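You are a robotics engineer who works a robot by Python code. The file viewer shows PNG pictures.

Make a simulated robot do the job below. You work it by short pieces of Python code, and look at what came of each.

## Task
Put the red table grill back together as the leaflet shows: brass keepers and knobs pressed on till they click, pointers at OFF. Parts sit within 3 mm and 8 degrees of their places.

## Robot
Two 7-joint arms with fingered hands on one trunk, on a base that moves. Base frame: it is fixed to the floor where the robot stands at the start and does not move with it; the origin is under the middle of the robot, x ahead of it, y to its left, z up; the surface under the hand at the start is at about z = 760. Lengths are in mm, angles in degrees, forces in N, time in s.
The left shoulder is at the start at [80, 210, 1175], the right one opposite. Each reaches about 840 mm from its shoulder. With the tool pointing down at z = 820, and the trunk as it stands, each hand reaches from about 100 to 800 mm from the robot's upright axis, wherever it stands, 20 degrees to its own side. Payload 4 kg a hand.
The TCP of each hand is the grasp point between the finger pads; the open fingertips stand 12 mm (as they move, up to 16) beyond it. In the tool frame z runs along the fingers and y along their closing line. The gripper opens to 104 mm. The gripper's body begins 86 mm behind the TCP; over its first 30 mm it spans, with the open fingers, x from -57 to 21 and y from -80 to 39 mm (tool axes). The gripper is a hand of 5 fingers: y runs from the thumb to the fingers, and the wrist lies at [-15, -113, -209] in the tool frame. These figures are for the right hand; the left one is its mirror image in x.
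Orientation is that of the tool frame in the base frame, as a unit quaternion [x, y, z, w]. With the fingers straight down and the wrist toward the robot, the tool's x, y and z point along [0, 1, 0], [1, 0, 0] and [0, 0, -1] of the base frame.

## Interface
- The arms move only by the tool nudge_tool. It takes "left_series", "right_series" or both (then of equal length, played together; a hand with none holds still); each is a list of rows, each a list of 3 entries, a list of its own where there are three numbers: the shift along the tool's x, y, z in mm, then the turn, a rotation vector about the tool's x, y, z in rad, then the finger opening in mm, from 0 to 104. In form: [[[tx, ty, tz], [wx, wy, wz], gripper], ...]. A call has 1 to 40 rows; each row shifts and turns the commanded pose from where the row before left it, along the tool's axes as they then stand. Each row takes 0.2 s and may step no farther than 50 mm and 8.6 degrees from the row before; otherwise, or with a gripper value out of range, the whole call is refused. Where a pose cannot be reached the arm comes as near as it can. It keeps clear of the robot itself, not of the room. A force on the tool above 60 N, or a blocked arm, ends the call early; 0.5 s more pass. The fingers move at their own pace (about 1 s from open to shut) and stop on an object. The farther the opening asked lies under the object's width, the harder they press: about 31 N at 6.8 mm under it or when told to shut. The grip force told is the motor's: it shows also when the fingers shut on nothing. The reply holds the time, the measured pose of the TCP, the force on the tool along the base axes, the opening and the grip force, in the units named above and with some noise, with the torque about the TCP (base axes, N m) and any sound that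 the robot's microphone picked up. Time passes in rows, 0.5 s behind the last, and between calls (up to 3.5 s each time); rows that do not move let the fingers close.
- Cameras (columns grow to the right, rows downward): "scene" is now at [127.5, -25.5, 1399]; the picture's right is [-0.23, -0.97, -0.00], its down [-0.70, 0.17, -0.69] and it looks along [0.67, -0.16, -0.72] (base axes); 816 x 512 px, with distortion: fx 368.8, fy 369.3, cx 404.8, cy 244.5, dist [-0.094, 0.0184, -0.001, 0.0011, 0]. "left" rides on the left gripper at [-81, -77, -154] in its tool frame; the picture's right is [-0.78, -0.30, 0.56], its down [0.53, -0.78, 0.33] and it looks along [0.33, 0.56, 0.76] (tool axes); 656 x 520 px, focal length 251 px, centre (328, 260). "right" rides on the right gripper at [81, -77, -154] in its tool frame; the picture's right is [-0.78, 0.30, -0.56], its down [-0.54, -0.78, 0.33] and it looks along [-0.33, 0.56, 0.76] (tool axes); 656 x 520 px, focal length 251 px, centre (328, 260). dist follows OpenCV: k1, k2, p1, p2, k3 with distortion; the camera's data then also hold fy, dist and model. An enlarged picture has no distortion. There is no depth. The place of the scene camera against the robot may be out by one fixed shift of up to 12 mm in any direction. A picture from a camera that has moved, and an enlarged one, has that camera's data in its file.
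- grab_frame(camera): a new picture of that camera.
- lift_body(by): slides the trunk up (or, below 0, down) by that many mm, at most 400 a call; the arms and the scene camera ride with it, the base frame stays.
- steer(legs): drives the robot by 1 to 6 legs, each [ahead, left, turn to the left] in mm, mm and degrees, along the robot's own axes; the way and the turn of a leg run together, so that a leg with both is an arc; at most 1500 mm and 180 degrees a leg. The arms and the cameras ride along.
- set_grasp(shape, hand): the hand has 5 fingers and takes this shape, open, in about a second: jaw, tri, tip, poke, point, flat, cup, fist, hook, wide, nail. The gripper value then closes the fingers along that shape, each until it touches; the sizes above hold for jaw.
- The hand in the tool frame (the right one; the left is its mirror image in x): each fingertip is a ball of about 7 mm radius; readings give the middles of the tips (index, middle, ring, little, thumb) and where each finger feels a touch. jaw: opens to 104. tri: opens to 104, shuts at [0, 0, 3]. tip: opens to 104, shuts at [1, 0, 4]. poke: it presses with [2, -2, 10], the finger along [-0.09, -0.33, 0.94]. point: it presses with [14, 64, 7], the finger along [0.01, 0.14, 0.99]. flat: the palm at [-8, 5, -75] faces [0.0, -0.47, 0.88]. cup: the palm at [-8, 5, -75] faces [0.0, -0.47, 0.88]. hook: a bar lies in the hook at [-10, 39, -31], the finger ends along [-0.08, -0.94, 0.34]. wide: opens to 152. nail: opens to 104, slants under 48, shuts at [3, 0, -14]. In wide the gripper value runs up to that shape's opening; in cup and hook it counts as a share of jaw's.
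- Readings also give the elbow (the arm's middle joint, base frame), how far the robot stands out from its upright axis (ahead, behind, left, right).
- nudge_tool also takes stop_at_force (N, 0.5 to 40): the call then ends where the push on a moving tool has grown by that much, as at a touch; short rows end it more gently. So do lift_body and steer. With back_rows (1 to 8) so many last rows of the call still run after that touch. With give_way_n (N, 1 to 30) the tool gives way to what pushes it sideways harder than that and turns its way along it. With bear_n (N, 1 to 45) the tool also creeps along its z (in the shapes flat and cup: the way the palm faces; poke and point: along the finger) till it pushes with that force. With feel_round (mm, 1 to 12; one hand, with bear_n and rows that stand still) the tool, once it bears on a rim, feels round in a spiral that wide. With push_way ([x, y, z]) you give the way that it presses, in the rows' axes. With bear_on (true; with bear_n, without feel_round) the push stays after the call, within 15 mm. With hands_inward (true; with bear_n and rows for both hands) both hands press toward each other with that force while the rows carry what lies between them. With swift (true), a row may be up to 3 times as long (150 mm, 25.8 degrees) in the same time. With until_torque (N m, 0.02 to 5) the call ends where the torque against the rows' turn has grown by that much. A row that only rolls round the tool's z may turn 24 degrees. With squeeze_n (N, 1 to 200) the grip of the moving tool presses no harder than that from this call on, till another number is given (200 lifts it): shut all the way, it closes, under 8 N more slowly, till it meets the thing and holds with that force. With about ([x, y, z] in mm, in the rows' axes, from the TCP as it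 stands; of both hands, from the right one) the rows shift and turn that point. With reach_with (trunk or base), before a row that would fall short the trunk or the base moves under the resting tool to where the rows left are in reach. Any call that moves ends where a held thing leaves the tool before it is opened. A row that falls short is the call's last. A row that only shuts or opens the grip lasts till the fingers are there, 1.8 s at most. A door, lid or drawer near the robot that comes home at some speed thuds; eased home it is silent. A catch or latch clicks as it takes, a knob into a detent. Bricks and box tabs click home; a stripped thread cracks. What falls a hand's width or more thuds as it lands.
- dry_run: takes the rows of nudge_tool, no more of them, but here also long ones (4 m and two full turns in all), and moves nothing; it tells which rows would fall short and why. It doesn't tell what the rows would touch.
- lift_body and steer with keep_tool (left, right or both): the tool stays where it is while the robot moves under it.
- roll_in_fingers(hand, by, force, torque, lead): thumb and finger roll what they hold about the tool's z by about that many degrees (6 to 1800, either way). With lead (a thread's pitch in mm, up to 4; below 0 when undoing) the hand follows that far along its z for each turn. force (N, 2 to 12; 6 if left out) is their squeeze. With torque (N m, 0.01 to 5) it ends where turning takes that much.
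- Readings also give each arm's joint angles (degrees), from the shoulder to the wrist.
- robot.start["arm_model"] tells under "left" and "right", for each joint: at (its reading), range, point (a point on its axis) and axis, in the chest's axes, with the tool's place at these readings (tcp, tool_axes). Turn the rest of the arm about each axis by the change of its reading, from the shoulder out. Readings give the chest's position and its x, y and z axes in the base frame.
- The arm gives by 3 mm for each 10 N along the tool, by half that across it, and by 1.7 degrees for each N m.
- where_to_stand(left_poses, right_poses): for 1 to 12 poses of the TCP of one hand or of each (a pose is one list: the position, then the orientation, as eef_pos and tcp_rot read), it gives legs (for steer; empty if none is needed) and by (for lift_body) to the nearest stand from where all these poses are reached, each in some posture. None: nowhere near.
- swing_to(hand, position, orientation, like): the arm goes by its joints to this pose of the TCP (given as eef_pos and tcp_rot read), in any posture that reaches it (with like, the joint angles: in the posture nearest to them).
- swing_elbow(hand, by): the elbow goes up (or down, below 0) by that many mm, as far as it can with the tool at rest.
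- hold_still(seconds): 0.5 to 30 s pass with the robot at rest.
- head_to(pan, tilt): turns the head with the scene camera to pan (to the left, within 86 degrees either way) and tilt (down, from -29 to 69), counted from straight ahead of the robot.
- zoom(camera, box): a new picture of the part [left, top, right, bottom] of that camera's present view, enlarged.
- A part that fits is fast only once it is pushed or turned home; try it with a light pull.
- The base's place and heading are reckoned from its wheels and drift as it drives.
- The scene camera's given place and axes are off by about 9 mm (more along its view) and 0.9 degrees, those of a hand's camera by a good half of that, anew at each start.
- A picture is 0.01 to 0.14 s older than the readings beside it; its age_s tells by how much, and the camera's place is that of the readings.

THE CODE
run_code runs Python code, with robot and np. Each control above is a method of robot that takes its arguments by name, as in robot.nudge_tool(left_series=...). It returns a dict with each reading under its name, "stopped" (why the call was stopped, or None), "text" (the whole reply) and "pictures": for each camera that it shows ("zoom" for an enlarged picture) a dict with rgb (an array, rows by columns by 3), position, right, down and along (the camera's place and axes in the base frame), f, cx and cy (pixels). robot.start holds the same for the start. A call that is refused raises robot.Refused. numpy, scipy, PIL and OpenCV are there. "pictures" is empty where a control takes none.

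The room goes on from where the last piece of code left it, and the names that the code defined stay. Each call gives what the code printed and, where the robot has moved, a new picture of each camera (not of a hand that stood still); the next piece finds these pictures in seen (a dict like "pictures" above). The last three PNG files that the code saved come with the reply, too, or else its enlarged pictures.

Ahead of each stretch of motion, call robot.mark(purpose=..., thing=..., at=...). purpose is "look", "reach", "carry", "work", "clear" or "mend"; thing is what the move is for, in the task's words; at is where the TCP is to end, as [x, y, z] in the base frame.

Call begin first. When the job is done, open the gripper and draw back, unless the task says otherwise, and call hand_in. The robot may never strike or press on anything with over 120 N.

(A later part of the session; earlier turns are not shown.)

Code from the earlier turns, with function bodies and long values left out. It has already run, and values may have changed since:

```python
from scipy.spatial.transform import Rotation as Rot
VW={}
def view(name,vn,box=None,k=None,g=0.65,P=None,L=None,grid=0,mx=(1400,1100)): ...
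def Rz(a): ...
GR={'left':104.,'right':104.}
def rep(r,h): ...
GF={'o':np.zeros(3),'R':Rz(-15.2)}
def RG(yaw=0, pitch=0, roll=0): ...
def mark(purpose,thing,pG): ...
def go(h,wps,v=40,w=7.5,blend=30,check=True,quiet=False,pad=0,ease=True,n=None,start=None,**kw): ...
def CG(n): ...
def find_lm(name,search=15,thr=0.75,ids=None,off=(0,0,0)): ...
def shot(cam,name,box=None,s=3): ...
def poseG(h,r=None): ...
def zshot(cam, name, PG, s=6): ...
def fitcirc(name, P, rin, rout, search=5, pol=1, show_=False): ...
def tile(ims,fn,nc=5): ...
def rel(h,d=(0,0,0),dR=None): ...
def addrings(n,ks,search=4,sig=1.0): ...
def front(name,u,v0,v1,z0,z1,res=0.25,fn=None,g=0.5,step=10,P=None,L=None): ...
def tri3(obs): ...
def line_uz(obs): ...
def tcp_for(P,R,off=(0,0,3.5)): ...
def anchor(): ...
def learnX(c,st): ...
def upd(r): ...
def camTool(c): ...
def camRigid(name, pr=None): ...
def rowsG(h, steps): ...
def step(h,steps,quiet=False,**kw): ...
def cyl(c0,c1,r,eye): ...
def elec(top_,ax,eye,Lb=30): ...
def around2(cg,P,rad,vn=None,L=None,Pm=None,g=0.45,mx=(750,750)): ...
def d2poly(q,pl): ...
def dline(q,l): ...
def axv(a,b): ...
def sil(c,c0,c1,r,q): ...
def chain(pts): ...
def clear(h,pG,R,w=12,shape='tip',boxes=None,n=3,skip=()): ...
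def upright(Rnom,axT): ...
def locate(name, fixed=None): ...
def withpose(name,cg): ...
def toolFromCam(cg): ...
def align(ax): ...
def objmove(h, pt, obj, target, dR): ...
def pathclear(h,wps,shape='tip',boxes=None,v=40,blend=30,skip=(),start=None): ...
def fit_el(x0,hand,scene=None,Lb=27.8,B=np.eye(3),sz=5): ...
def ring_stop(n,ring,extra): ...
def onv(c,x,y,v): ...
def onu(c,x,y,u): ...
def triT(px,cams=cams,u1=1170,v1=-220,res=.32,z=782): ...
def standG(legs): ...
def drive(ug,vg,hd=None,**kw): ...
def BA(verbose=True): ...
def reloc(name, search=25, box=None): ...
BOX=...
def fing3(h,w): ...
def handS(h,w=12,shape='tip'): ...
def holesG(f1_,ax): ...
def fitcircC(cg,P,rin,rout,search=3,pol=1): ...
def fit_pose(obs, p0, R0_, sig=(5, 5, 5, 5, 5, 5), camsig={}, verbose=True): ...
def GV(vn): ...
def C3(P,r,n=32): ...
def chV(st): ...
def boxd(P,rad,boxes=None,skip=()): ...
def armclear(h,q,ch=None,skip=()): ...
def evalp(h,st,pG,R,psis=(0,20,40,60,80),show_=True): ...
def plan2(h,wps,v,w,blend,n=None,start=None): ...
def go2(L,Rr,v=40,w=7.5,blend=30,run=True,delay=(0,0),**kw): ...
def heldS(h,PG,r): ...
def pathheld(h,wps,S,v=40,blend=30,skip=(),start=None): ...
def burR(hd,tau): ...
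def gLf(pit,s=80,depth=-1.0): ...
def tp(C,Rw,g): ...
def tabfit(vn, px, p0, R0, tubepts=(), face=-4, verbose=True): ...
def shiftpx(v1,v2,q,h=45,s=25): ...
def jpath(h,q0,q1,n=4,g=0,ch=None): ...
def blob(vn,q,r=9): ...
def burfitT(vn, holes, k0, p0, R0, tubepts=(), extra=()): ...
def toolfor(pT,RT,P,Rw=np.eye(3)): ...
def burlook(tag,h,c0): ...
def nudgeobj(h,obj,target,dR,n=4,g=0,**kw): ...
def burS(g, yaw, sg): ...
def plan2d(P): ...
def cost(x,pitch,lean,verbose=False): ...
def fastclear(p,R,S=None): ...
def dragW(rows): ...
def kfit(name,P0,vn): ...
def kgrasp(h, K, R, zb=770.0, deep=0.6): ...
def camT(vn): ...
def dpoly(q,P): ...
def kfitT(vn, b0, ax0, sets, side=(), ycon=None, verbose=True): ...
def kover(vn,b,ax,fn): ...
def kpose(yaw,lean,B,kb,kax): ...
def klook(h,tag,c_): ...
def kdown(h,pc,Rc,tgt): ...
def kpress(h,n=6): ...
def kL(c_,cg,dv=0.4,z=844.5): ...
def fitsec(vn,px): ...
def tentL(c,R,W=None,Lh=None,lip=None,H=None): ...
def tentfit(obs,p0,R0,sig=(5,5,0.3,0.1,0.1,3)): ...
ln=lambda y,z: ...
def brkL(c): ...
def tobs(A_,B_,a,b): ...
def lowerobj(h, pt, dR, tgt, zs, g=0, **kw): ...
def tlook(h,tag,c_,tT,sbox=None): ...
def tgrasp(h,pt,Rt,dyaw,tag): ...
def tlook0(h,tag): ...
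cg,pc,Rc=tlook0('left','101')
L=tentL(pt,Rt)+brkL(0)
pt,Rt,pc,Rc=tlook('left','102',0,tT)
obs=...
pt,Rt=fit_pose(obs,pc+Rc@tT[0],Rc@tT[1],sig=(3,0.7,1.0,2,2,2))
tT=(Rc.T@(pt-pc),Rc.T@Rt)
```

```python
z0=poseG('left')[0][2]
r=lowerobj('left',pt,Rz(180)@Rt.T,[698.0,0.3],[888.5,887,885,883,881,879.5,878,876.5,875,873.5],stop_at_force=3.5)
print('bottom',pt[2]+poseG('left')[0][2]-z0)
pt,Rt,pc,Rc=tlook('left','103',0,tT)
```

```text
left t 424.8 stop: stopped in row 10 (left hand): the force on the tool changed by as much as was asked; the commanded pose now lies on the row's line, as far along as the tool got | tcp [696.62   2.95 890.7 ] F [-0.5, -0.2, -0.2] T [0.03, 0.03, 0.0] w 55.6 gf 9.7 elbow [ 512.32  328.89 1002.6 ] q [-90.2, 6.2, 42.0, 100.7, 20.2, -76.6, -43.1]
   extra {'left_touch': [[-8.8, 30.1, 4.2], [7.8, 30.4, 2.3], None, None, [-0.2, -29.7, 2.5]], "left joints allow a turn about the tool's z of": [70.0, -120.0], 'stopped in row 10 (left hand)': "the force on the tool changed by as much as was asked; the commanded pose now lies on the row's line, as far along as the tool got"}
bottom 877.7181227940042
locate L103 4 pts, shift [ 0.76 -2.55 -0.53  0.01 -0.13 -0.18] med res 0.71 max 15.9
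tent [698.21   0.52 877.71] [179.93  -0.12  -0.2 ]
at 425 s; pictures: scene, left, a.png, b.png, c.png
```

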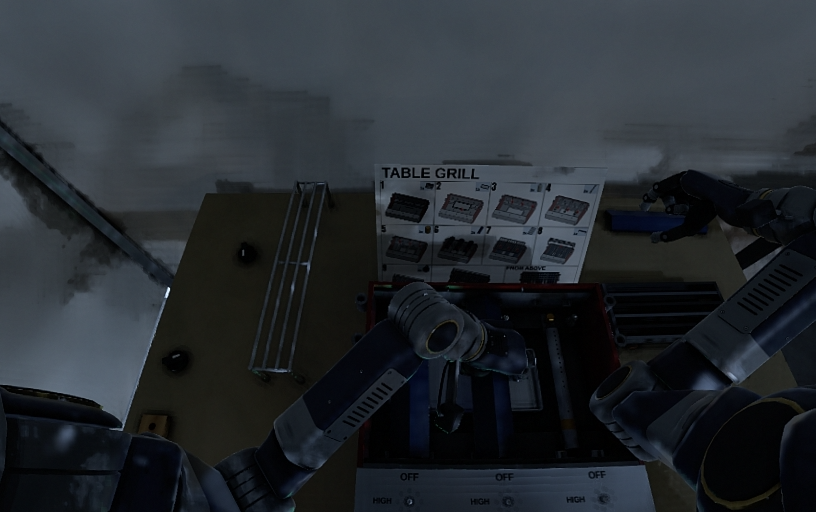

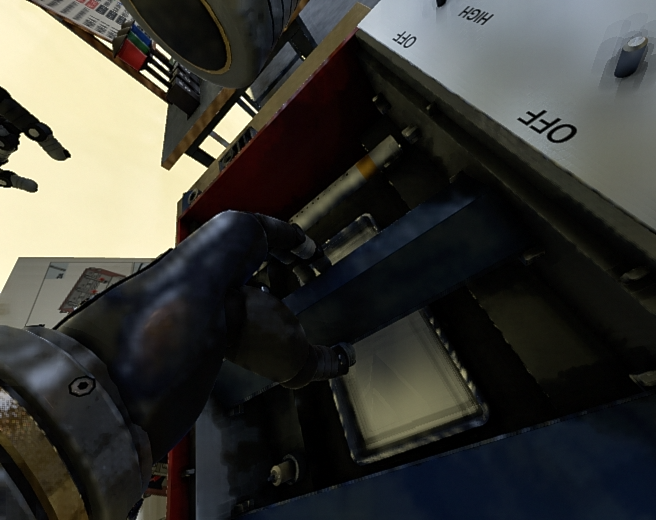

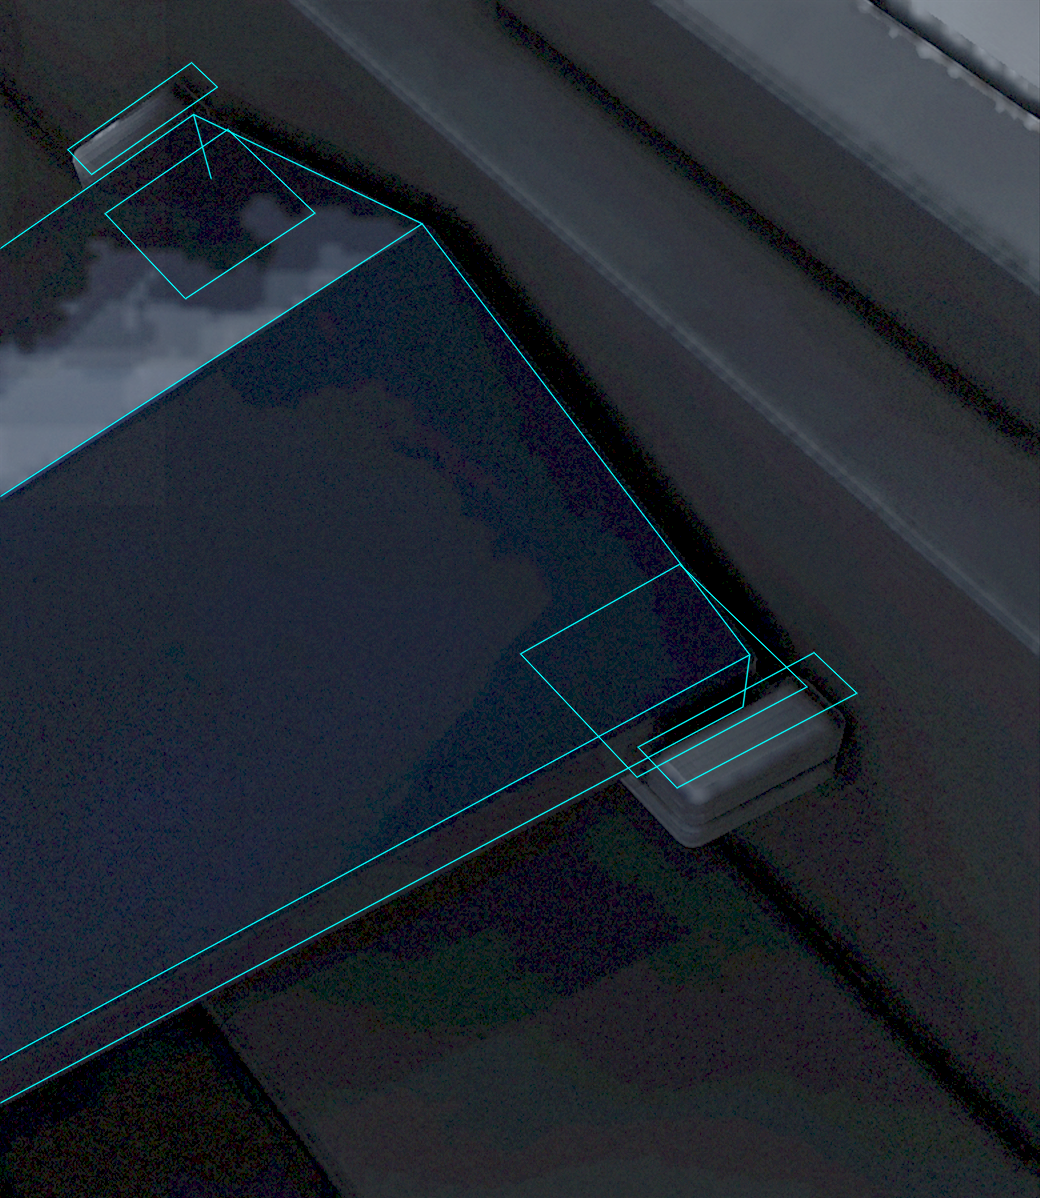

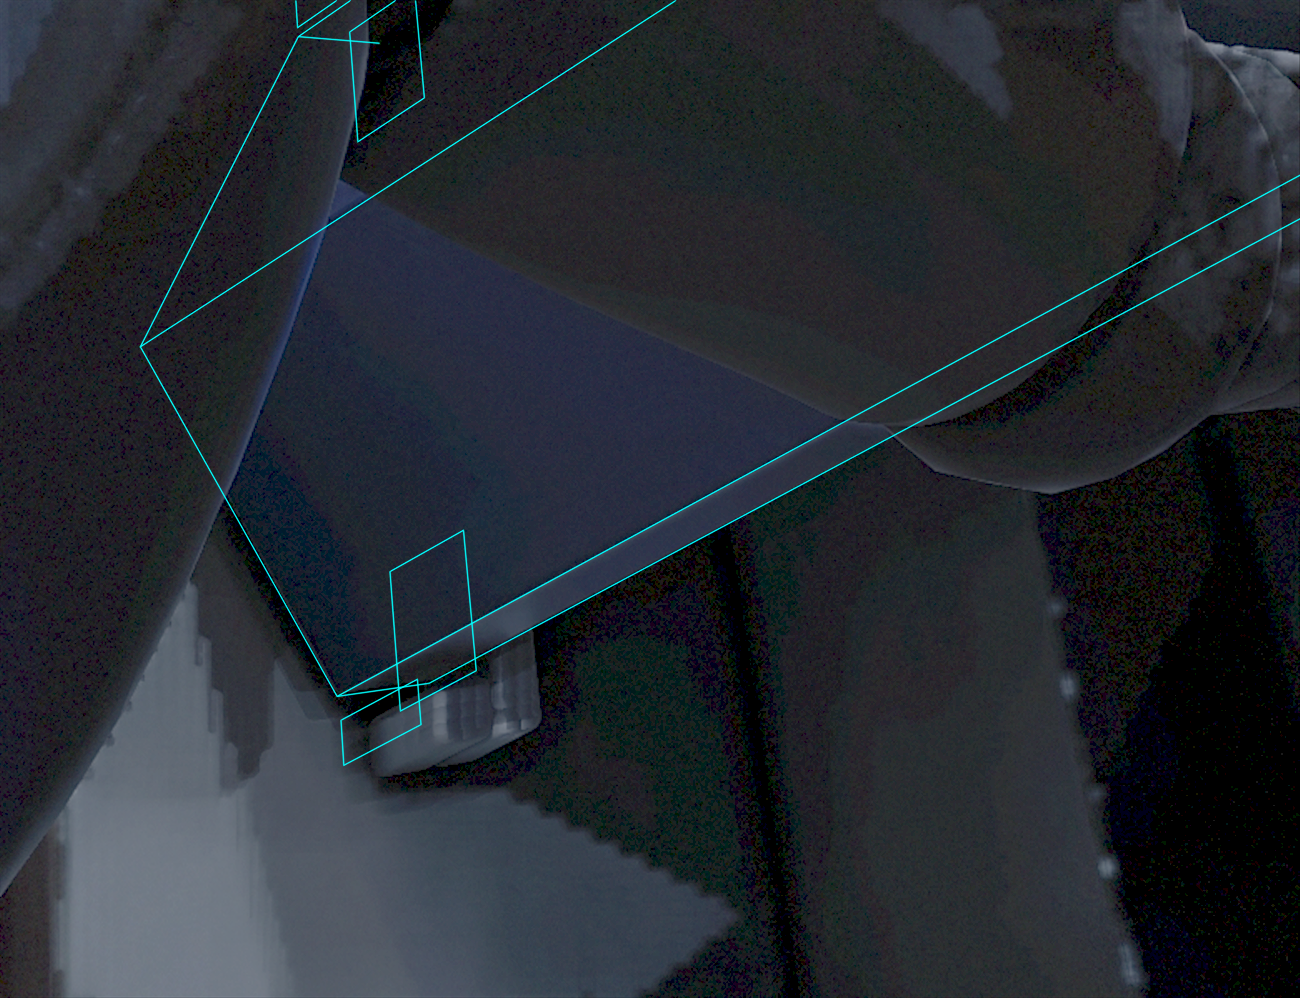

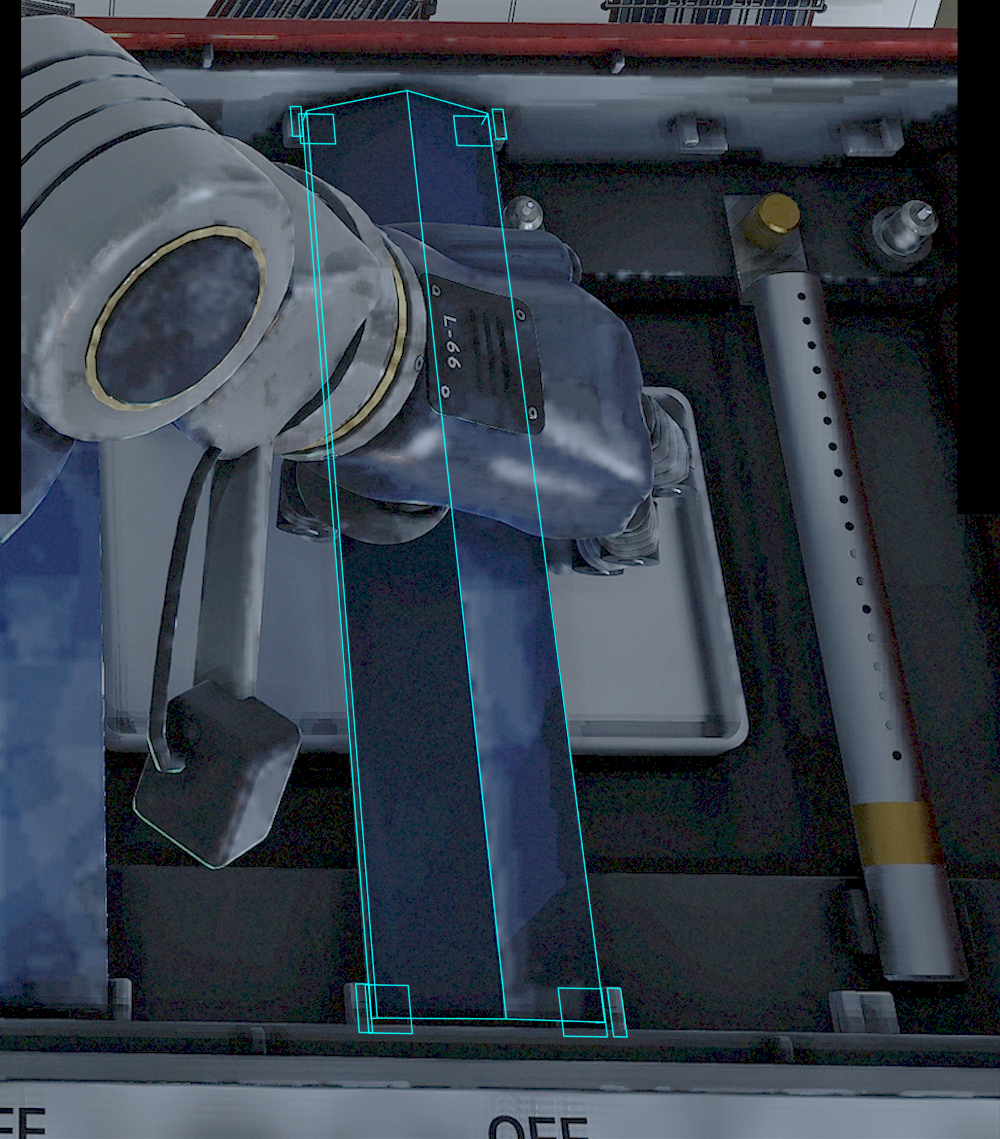

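```python
BOX['tent0']=([569,-30,877],[827,30,905])
for st in [(447,-190,0,1300),(447,-170,0,1300)]:
  for nm,p,R in [('C',(1092,-494.5,772),RG(-0.8,1,0)),('C hi',(1092,-494.5,900),RG(-0.8,1,0)),('s-130',(698,-130,889),RG(90,1,0)),('s-130 hi',(698,-130,960),RG(90,1,0)),('grate0',(839,-418,800),RG(0,0,0)),('g130',(698,130,930),RG(90,0,0))]:
    print(st,nm);evalp('right',st,p,R,(0,30,60))
evalp('left',None,(850,620,1080),RG(-30,10,0),(0,30,60))
```

```text
(447, -190, 0, 1300) C
   psi 0 q [ 14.  39.   0.  33.  14. -35. -22.] err 0.1 margin 31(j4) arm (142.8, 'grates') E [ 692. -439. 1054.]
   psi 30 q [ 26.  41. -38.  33.  31. -32.  -8.] err 0.1 margin 31(j4) arm (143.5, 'grates') E [ 687. -491. 1066.]
   psi 60 q [ 33.  48. -72.  33.  48. -27.   6.] err 0.1 margin 31(j4) arm (144.7, 'grates') E [ 699. -533. 1097.]
(447, -190, 0, 1300) C hi
   psi 0 q [ 14.  38.   0.  59.   9. -60. -15.] err 0.0 margin 55(j6) arm (192.9, 'sock738_-1') E [ 688. -438. 1051.]
   psi 30 q [ 35.  43. -42.  59.  27. -55.   2.] err 0.0 margin 57(j4) arm (225.8, 'grates') E [ 676. -520. 1072.]
   psi 60 q [ 45.  56. -75.  59.  43. -47.  17.] err 0.0 margin 57(j4) arm (250.1, 'leaf26') E [ 685. -584. 1128.]
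(447, -190, 0, 1300) s-130
   psi 0 q [-37.  -5.  -2. 109.  29. -80. -50.] err 0.0 margin 35(j6) arm (121.4, 'wallR') E [ 490. -426. 1003.]
   psi 30 q [-107.  -15.   58.  110.   36.  -70.  -39.] err 7.7 margin 0(j1) arm (122.8, 'sock738_-1') E [ 534. -486. 1014.]
   psi 60 q [  37.   47. -115.  109.   47.  -49.   -9.] err 0.0 margin 32(j3) arm (124.8, 'sock738_-1') E [ 693. -547. 1101.]
(447, -190, 0, 1300) s-130 hi
   psi 0 q [-43.   2.   4. 118.  29. -93. -43.] err 0.0 margin 22(j6) arm (142.6, 'front') E [ 518. -403. 1000.]
   psi 30 q [ 39.  26. -93. 118.  43. -78. -22.] err 0.0 margin 29(j4) arm (176.7, 'sock738_-1') E [ 615. -497. 1032.]
   psi 60 q [  33.   51. -104.  118.   52.  -59.   -3.] err 0.1 margin 29(j4) arm (193.8, 'sock738_-1') E [ 713. -544. 1117.]
(447, -190, 0, 1300) grate0
   psi 0 q [ 10. -15.  -0. 100.   8. -49. -13.] err 0.0 margin 47(j4) arm (147.0, 'front') E [ 430. -381. 1016.]
   psi 30 q [-55. -25.  43. 100.   6. -46.  18.] err 0.0 margin 41(j2) arm (167.0, 'grates') E [ 435. -505. 1035.]
   psi 60 q [-85. -42.  48. 100.   2. -44.  50.] err 0.0 margin 22(j1) arm (166.9, 'grates') E [ 491. -605. 1086.]
(447, -190, 0, 1300) g130
   psi 0 q [-66.  38.   0.  66.  15. -70. -25.] err 0.0 margin 41(j1) arm (74.1, 'wallR') E [ 594. -245. 1051.]
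   psi 30 q [-43.  44. -43.  66.  34. -63.  -9.] err 0.0 margin 52(j6) arm (103.4, 'wallR') E [ 679. -275. 1074.]
   psi 60 q [-32.  58. -75.  66.  52. -52.   5.] err 0.0 margin 63(j6) arm (154.4, 'sock738_-1') E [ 748. -282. 1135.]
(447, -170, 0, 1300) C
   psi 0 q [ 16.  40.   0.  31.  16. -35. -26.] err 0.1 margin 29(j4) arm (143.2, 'grates') E [ 696. -427. 1059.]
   psi 30 q [ 27.  43. -37.  31.  35. -32. -13.] err 0.1 margin 29(j4) arm (143.9, 'grates') E [ 690. -477. 1070.]
   psi 60 q [ 34.  49. -71.  31.  53. -26.  -1.] err 0.1 margin 29(j4) arm (144.7, 'grates') E [ 699. -517. 1099.]
(447, -170, 0, 1300) C hi
   psi 0 q [ 16.  39.   0.  57.  11. -60. -18.] err 0.0 margin 55(j6) arm (184.0, 'sock738_-1') E [ 690. -426. 1054.]
   psi 30 q [ 36.  44. -42.  57.  29. -55.  -2.] err 0.0 margin 55(j4) arm (228.1, 'grates') E [ 676. -506. 1074.]
   psi 60 q [ 46.  56. -75.  57.  46. -46.  13.] err 0.0 margin 55(j4) arm (250.1, 'leaf26') E [ 681. -569. 1129.]
(447, -170, 0, 1300) s-130
   psi 0 q [-34.  -7.  -1. 111.  31. -81. -54.] err 0.0 margin 34(j6) arm (119.9, 'wallR') E [ 478. -411. 1006.]
   psi 30 q [-107.  -20.   58.  111.   40.  -69.  -39.] err 4.4 margin 0(j1) arm (123.4, 'sock738_-1') E [ 541. -489. 1022.]
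   psi 60 q [-107.  -25.   55.  113.   42.  -63.  -36.] err 15.5 margin 0(j1) arm (122.7, 'sock738_-1') E [ 549. -513. 1034.]
(447, -170, 0, 1300) s-130 hi
   psi 0 q [ -7.  -0. -28. 120.  31. -95. -46.] err 0.0 margin 20(j6) arm (135.3, 'front') E [ 507. -390. 1001.]
   psi 30 q [ 48.  26. -98. 120.  45. -79. -25.] err 0.0 margin 27(j4) arm (177.0, 'sock738_-1') E [ 599. -490. 1032.]
   psi 60 q [  39.   51. -106.  120.   53.  -59.   -7.] err 0.1 margin 27(j4) arm (193.9, 'sock738_-1') E [ 696. -543. 1117.]
(447, -170, 0, 1300) grate0
   psi 0 q [ 16. -14.  -0.  99.  12. -50. -20.] err 0.0 margin 48(j4) arm (121.3, 'front') E [ 436. -353. 1015.]
   psi 30 q [-51. -24.  44.  99.  11. -45.  10.] err 0.0 margin 42(j2) arm (167.0, 'grates') E [ 429. -477. 1033.]
   psi 60 q [-80. -41.  49.  99.   6. -42.  43.] err 0.0 margin 25(j2) arm (166.9, 'grates') E [ 475. -581. 1085.]
(447, -170, 0, 1300) g130
   psi 0 q [-65.  34.   0.  71.  16. -72. -26.] err 0.0 margin 42(j1) arm (63.5, 'wallR') E [ 590. -240. 1042.]
   psi 30 q [-39.  41. -45.  71.  34. -64.  -9.] err 0.0 margin 51(j6) arm (95.7, 'wallR') E [ 680. -273. 1065.]
   psi 60 q [-27.  56. -77.  71.  51. -53.   6.] err 0.0 margin 62(j6) arm (150.4, 'sock738_-1') E [ 753. -281. 1131.]
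   psi 0 q [  61.   43.    0.   84.   54. -115.  -61.] err 0.0 margin 0(j6) arm (187.1, 'rack') E [ 619.  509. 1068.]
   psi 30 q [ 87.  50. -41.  84.  78. -97. -53.] err 0.0 margin 18(j6) arm (273.2, 'rack') E [ 526.  564. 1097.]
   psi 60 q [100.  67. -70.  84. 101. -77. -53.] err 0.0 margin 7(j1) arm (341.9, 'front') E [ 460.  609. 1176.]
at 425 s; pictures: none, as the robot has not moved
```

```python
mark('clear','heat tent',[830,600,1040])
r=step('left',[((0,0,-0.5),None,70),((0,0,0),None,70),((0,0,5),None,70),((0,0,10),None,70),((0,0,12),None,70)])
wps=[([700,10,975],RG(-90,1,0),70),([780,300,1030],RG(-55,12,0),70),([840,610,1040],RG(-20,20,0),70)]
print(pathclear('left',wps,'tri',blend=50,skip=('tent0',)))
r=go('left',wps,v=42,blend=50)
zshot('scene','S104',np.array([[u,v,z] for u in(550,845) for v in(-200,200) for z in(880,926)]),3);view(CG('S104'),'c',g=0.4,mx=(1400,1100));
print(armclear('left',np.array(r['left_joint angles'])),armclear('right',np.array(r['right_joint angles'])))
```

```text
left t 426.8 stop: None | tcp [696.16   1.5  915.5 ] F [0.3, 0.6, -0.3] T [0.0, -0.04, -0.03] w 72.4 gf 0.0 elbow [ 517.08  312.04 1002.9 ] q [-89.1, 8.5, 41.5, 104.1, 18.8, -81.8, -42.3]
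   extra {"left joints allow a turn about the tool's z of": [60.0, -120.0]}
((48.5, 'tent130', [0.0, -44.0, -4.0]), [696.0, 2.0, 920.0])
left t 431.8 stop: None | tcp [ 840.11  611.68 1040.3 ] F [-0.2, 0.2, -0.8] T [-0.02, 0.0, 0.0] w 72.4 gf 0.1 elbow [ 465.83  516.   1062.3 ] q [-75.5, -40.2, 124.7, 91.8, 83.6, -80.9, -54.8]
   extra {"left joints allow a turn about the tool's z of": [90.0, -120.0]}
(247.1, 'table') (52.5, 'wallR')
at 432 s; pictures: scene, left, c.png
```

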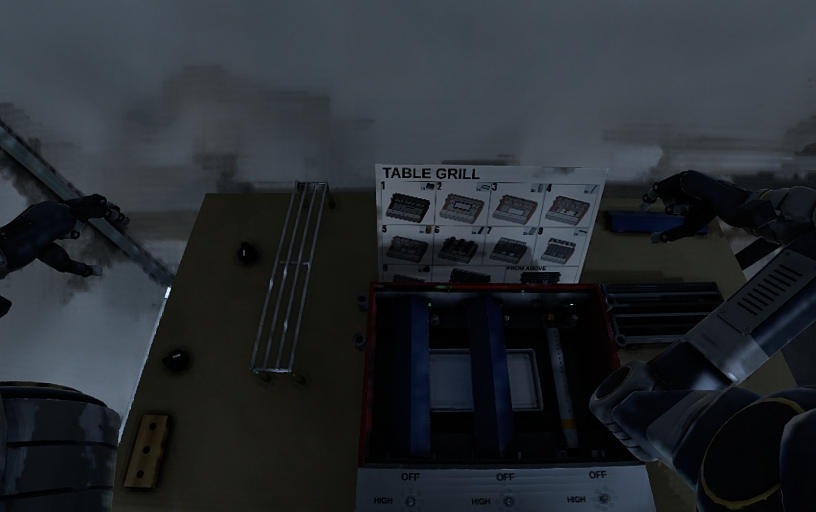

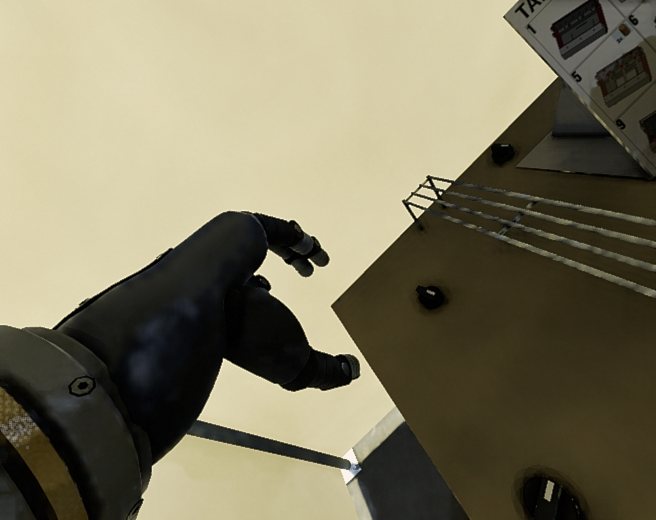

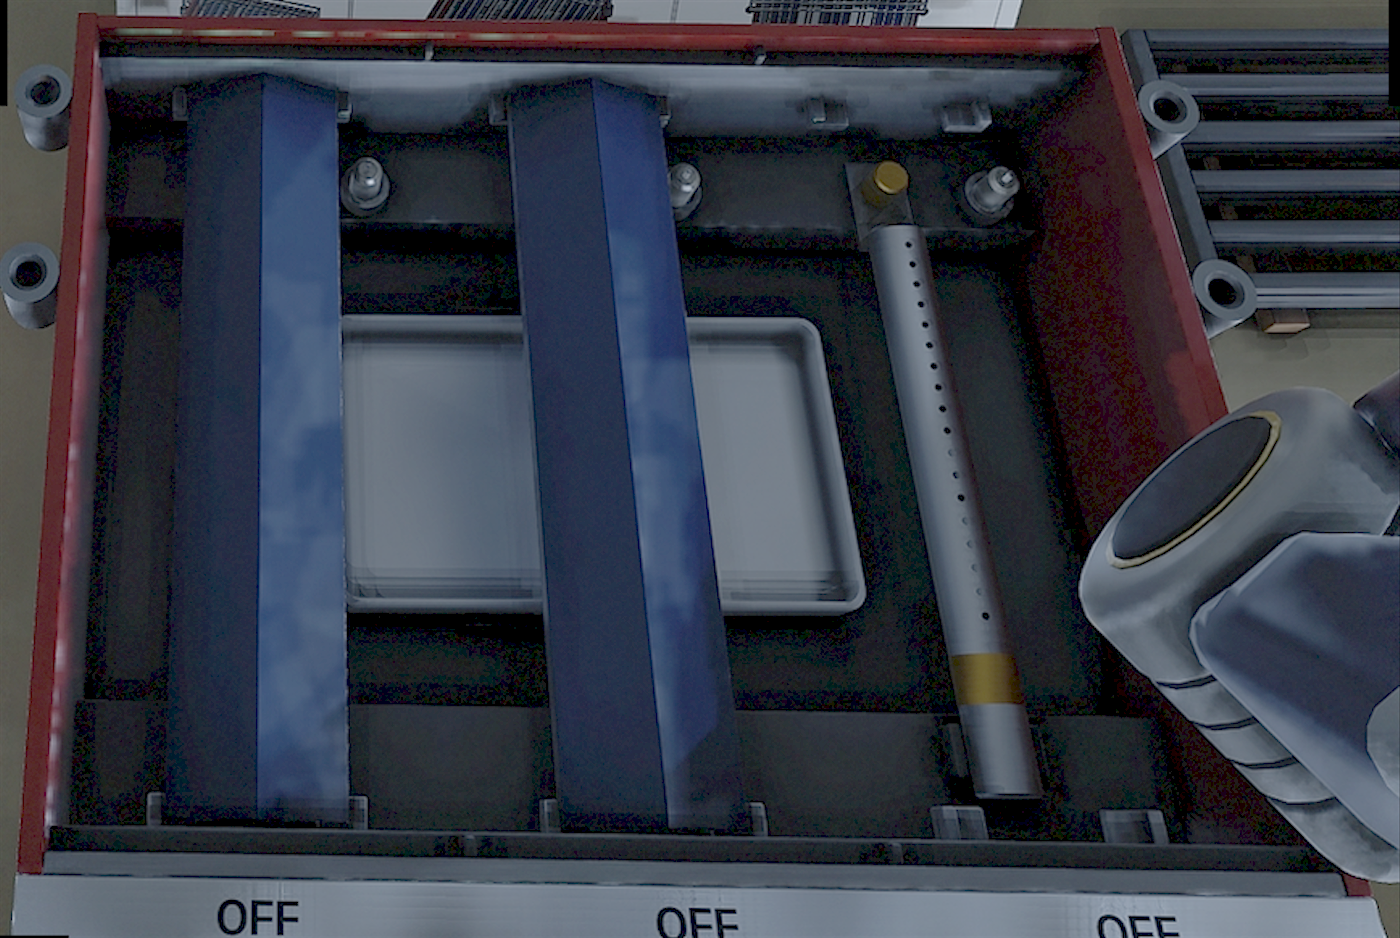

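```python
shot('left','L104',[380,0,656,330],4);find_lm('L104',search=12)
shot('left','L104k',[470,125,540,180],6)
shot('scene','S104r',[235,170,345,400],5)
mark('reach','heat tent',[1092,-494.5,772])
r=drive(447,-185,0);reloc('S105');Q=GF['R'].T
rep(r,'left');rep(r,'right');print(r['chest position'])
view(CG('S105'),'a',g=0.5);
```

```text
drove [   0.2 -318.2   -0. ] None at [ 447.97 -190.78    0.  ] 0.20522077454376664 None
reloc 35 marks; median px 0.23 robot [ 445.5 -188.1    0. ] drift [-2.4  2.7  0. ] 0.29
left t 434.1 stop: None | tcp [ 840.31  293.95 1039.7 ] F [-0.4, 0.3, -0.3] T [-0.01, -0.03, 0.0] w 72.4 gf 0.0 elbow [ 463.4   200.57 1066.3 ] q [-75.5, -40.2, 124.7, 91.9, 83.6, -80.9, -54.8]
right t 434.1 stop: None | tcp [ 889.55 -563.8  1048.8 ] F [0.7, 0.2, 1.2] T [0.01, -0.01, -0.06] w 35.7 gf 0.0 elbow [ 618.4  -473.36 1026.8 ] q [41.2, 26.9, 7.9, 101.9, 42.0, -104.5, -30.0]
[385.9, -393.5, 1300.7]
at 434 s; pictures: scene, right, left, a.png
```

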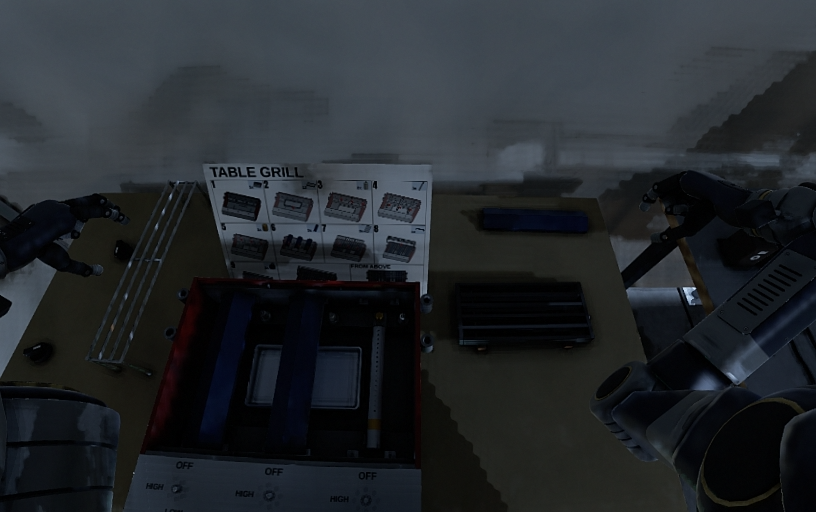

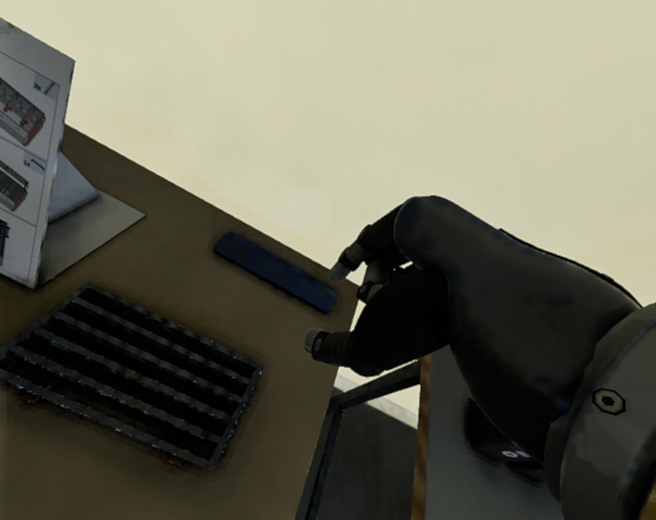

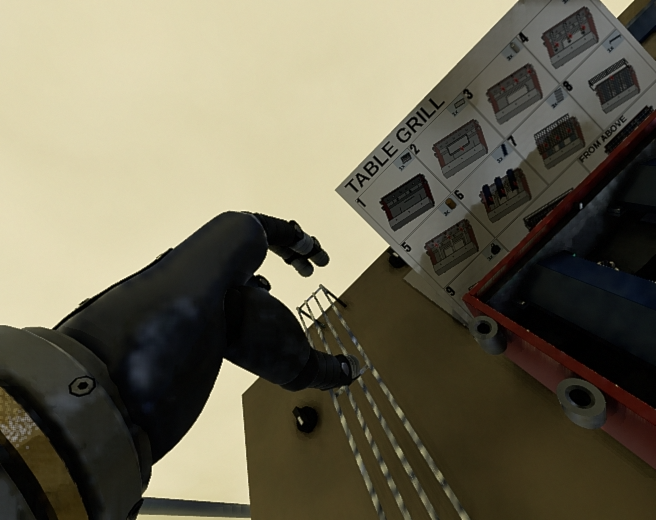

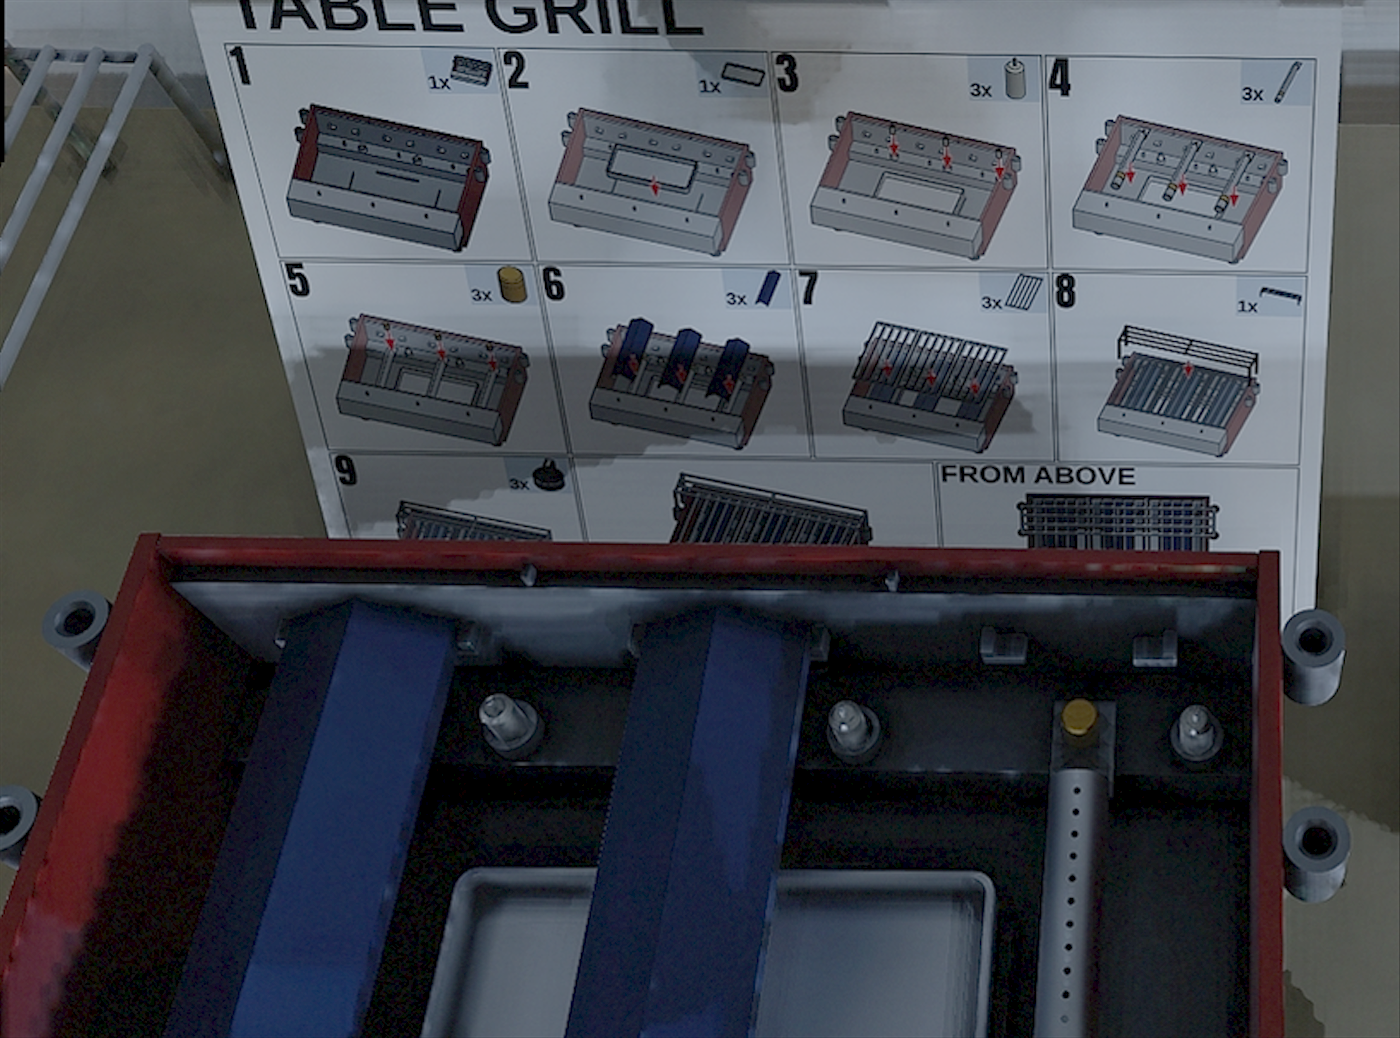

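```python
shot('scene','S105g',[440,195,610,365],6);shot('right','R105',[0,0,400,520],3);find_lm('R105',search=15);shot('right','R105g',[0,270,280,490],5)
shot('left','L105',[270,0,656,520],4);find_lm('L105',search=15)
cs=withpose('S105g',CG('S105'));tC=(np.array([1091.8,-494.5,760]),Rz(-90.8))
view(cs,'a',g=0.45,L=tentL(*tC),mx=(1200,1200))
cr=withpose('R105',locate('R105'));view(withpose('R105g',cr),'b',g=0.45,mx=(1400,1100));view(cr,'c',box=[550,600,1100,1000],g=0.45,L=tentL(*tC),mx=(1100,900));
```

```text
locate R105 2 pts, shift [-0.11  0.15  0.13  0.03 -0.07  0.01] med res 0.07 max 0.4
at 434 s; pictures: a.png, b.png, c.png
```

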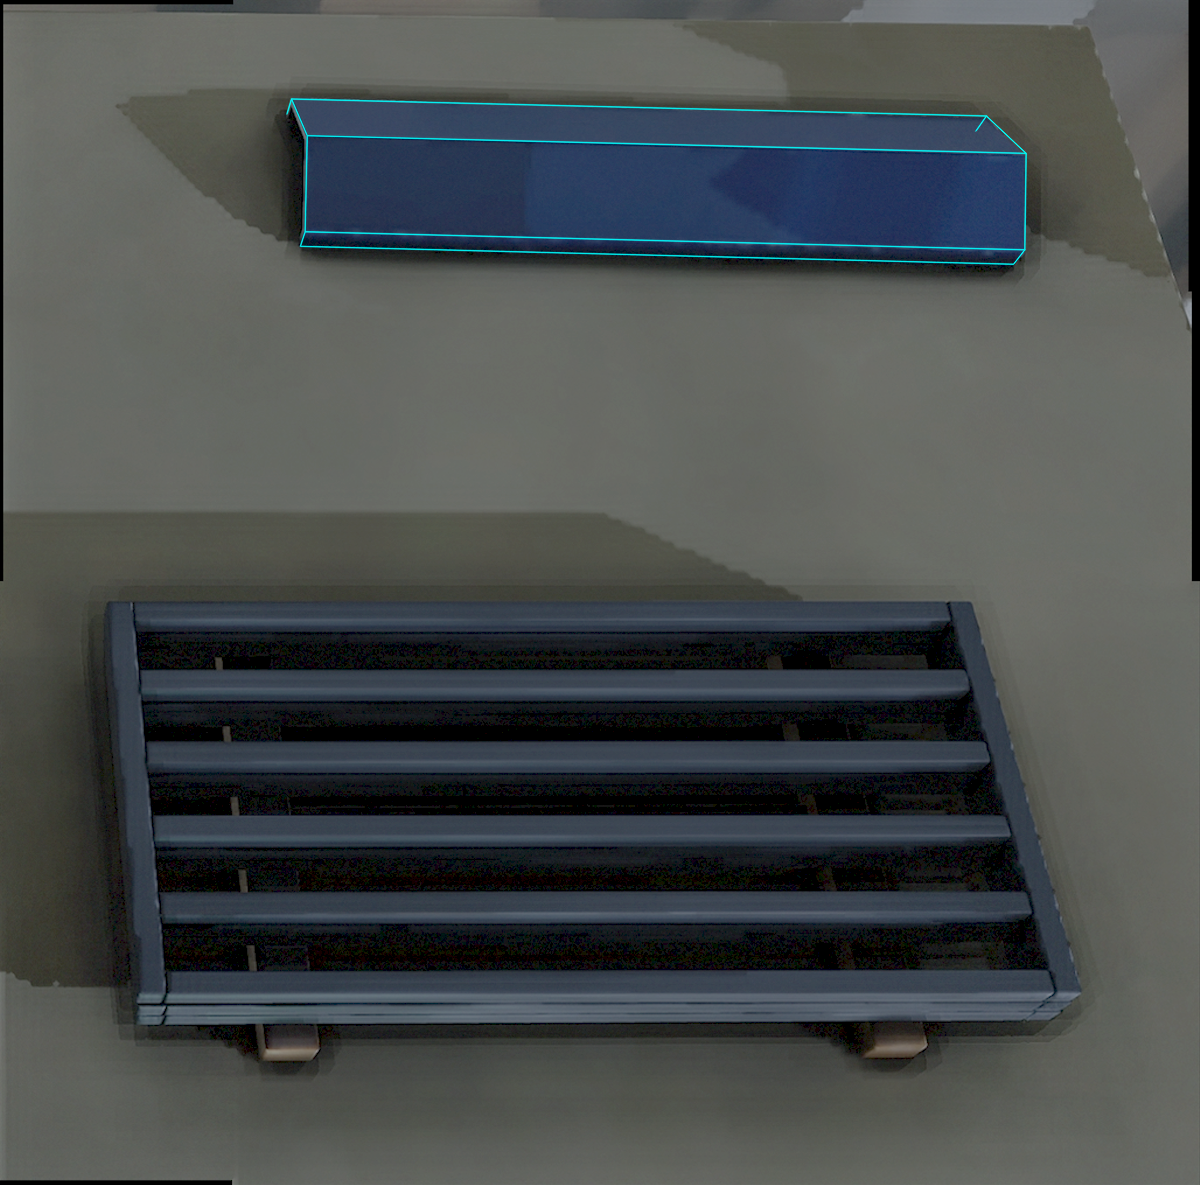

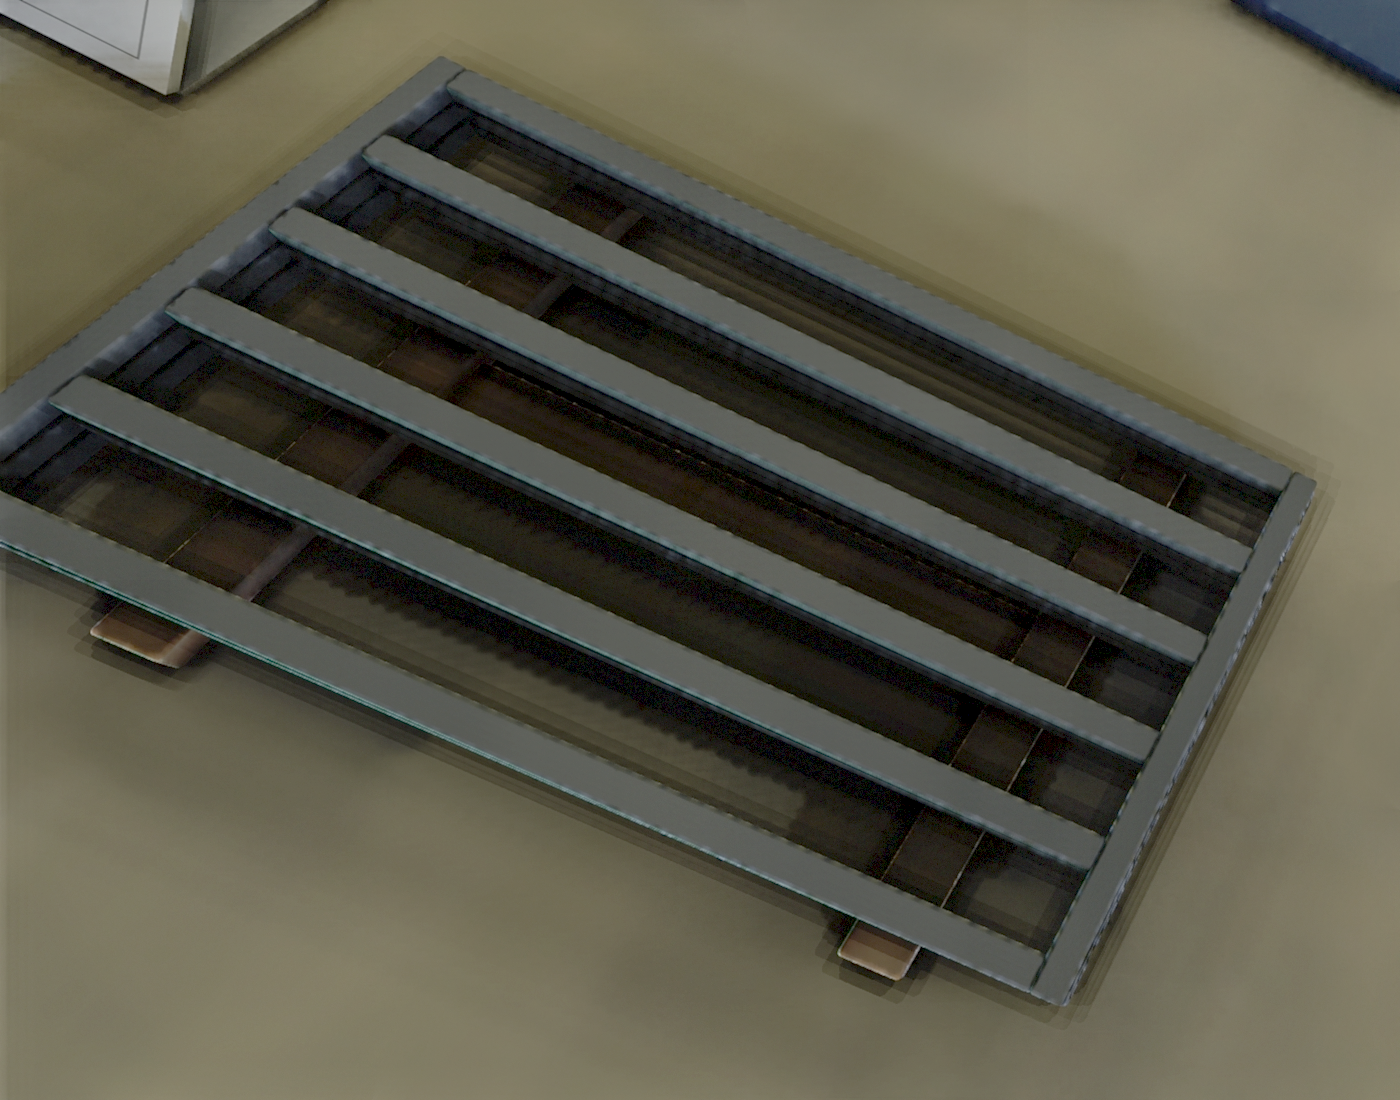

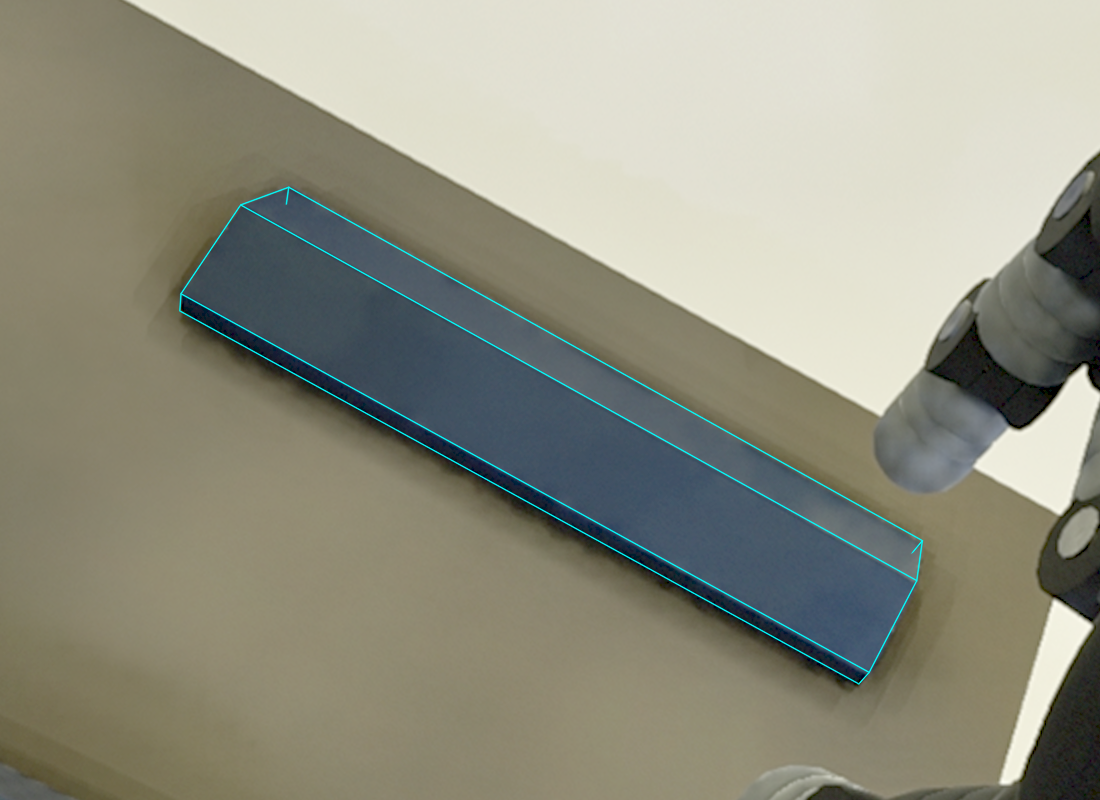

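```python
VW['gS']=dict(VW['a']);VW['gR']=dict(VW['b'])
r=upd(robot.set_grasp(shape='tri',hand='right'));GR['right']=104
wps=[([1060,-505,900],RG(-0.8,2,2),86),([1091.8,-494.5,820],RG(-0.8,1,0),78),([1091.8,-494.5,792],RG(-0.8,1,0),76)]
print(pathclear('right',wps,'tri',blend=35,skip=('tentC',)))
r=go('right',wps,v=34,blend=35,pad=1);print(r['right_fingertips'])
shot('right','R106',[16,140,476,520],3);cg=camRigid('R106');view(cg,'a',g=0.45,L=tentL(*tC),mx=(1380,1140));
```

```text
((20.2, 'table', [-0.0, -45.0, 3.0]), [1092.0, -494.0, 792.0])
right t 438.5 stop: None | tcp [1094.35 -494.61  794.3 ] F [0.3, 0.8, -0.2] T [0.0, -0.02, 0.02] w 76.9 gf 0.1 elbow [ 684.81 -444.13 1050.  ] q [16.0, 37.1, -5.1, 39.7, 14.9, -39.7, -18.6]
   extra {"right joints allow a turn about the tool's z of": [70.0, -40.0]}
[[7.5, 45.2, 4.2], [-9.9, 44.3, 3.9], [-24.5, -7.5, -55.2], [-36.4, -8.3, -61.8], [0.8, -44.8, 3.0]]
at 439 s; pictures: scene, right, a.png
```

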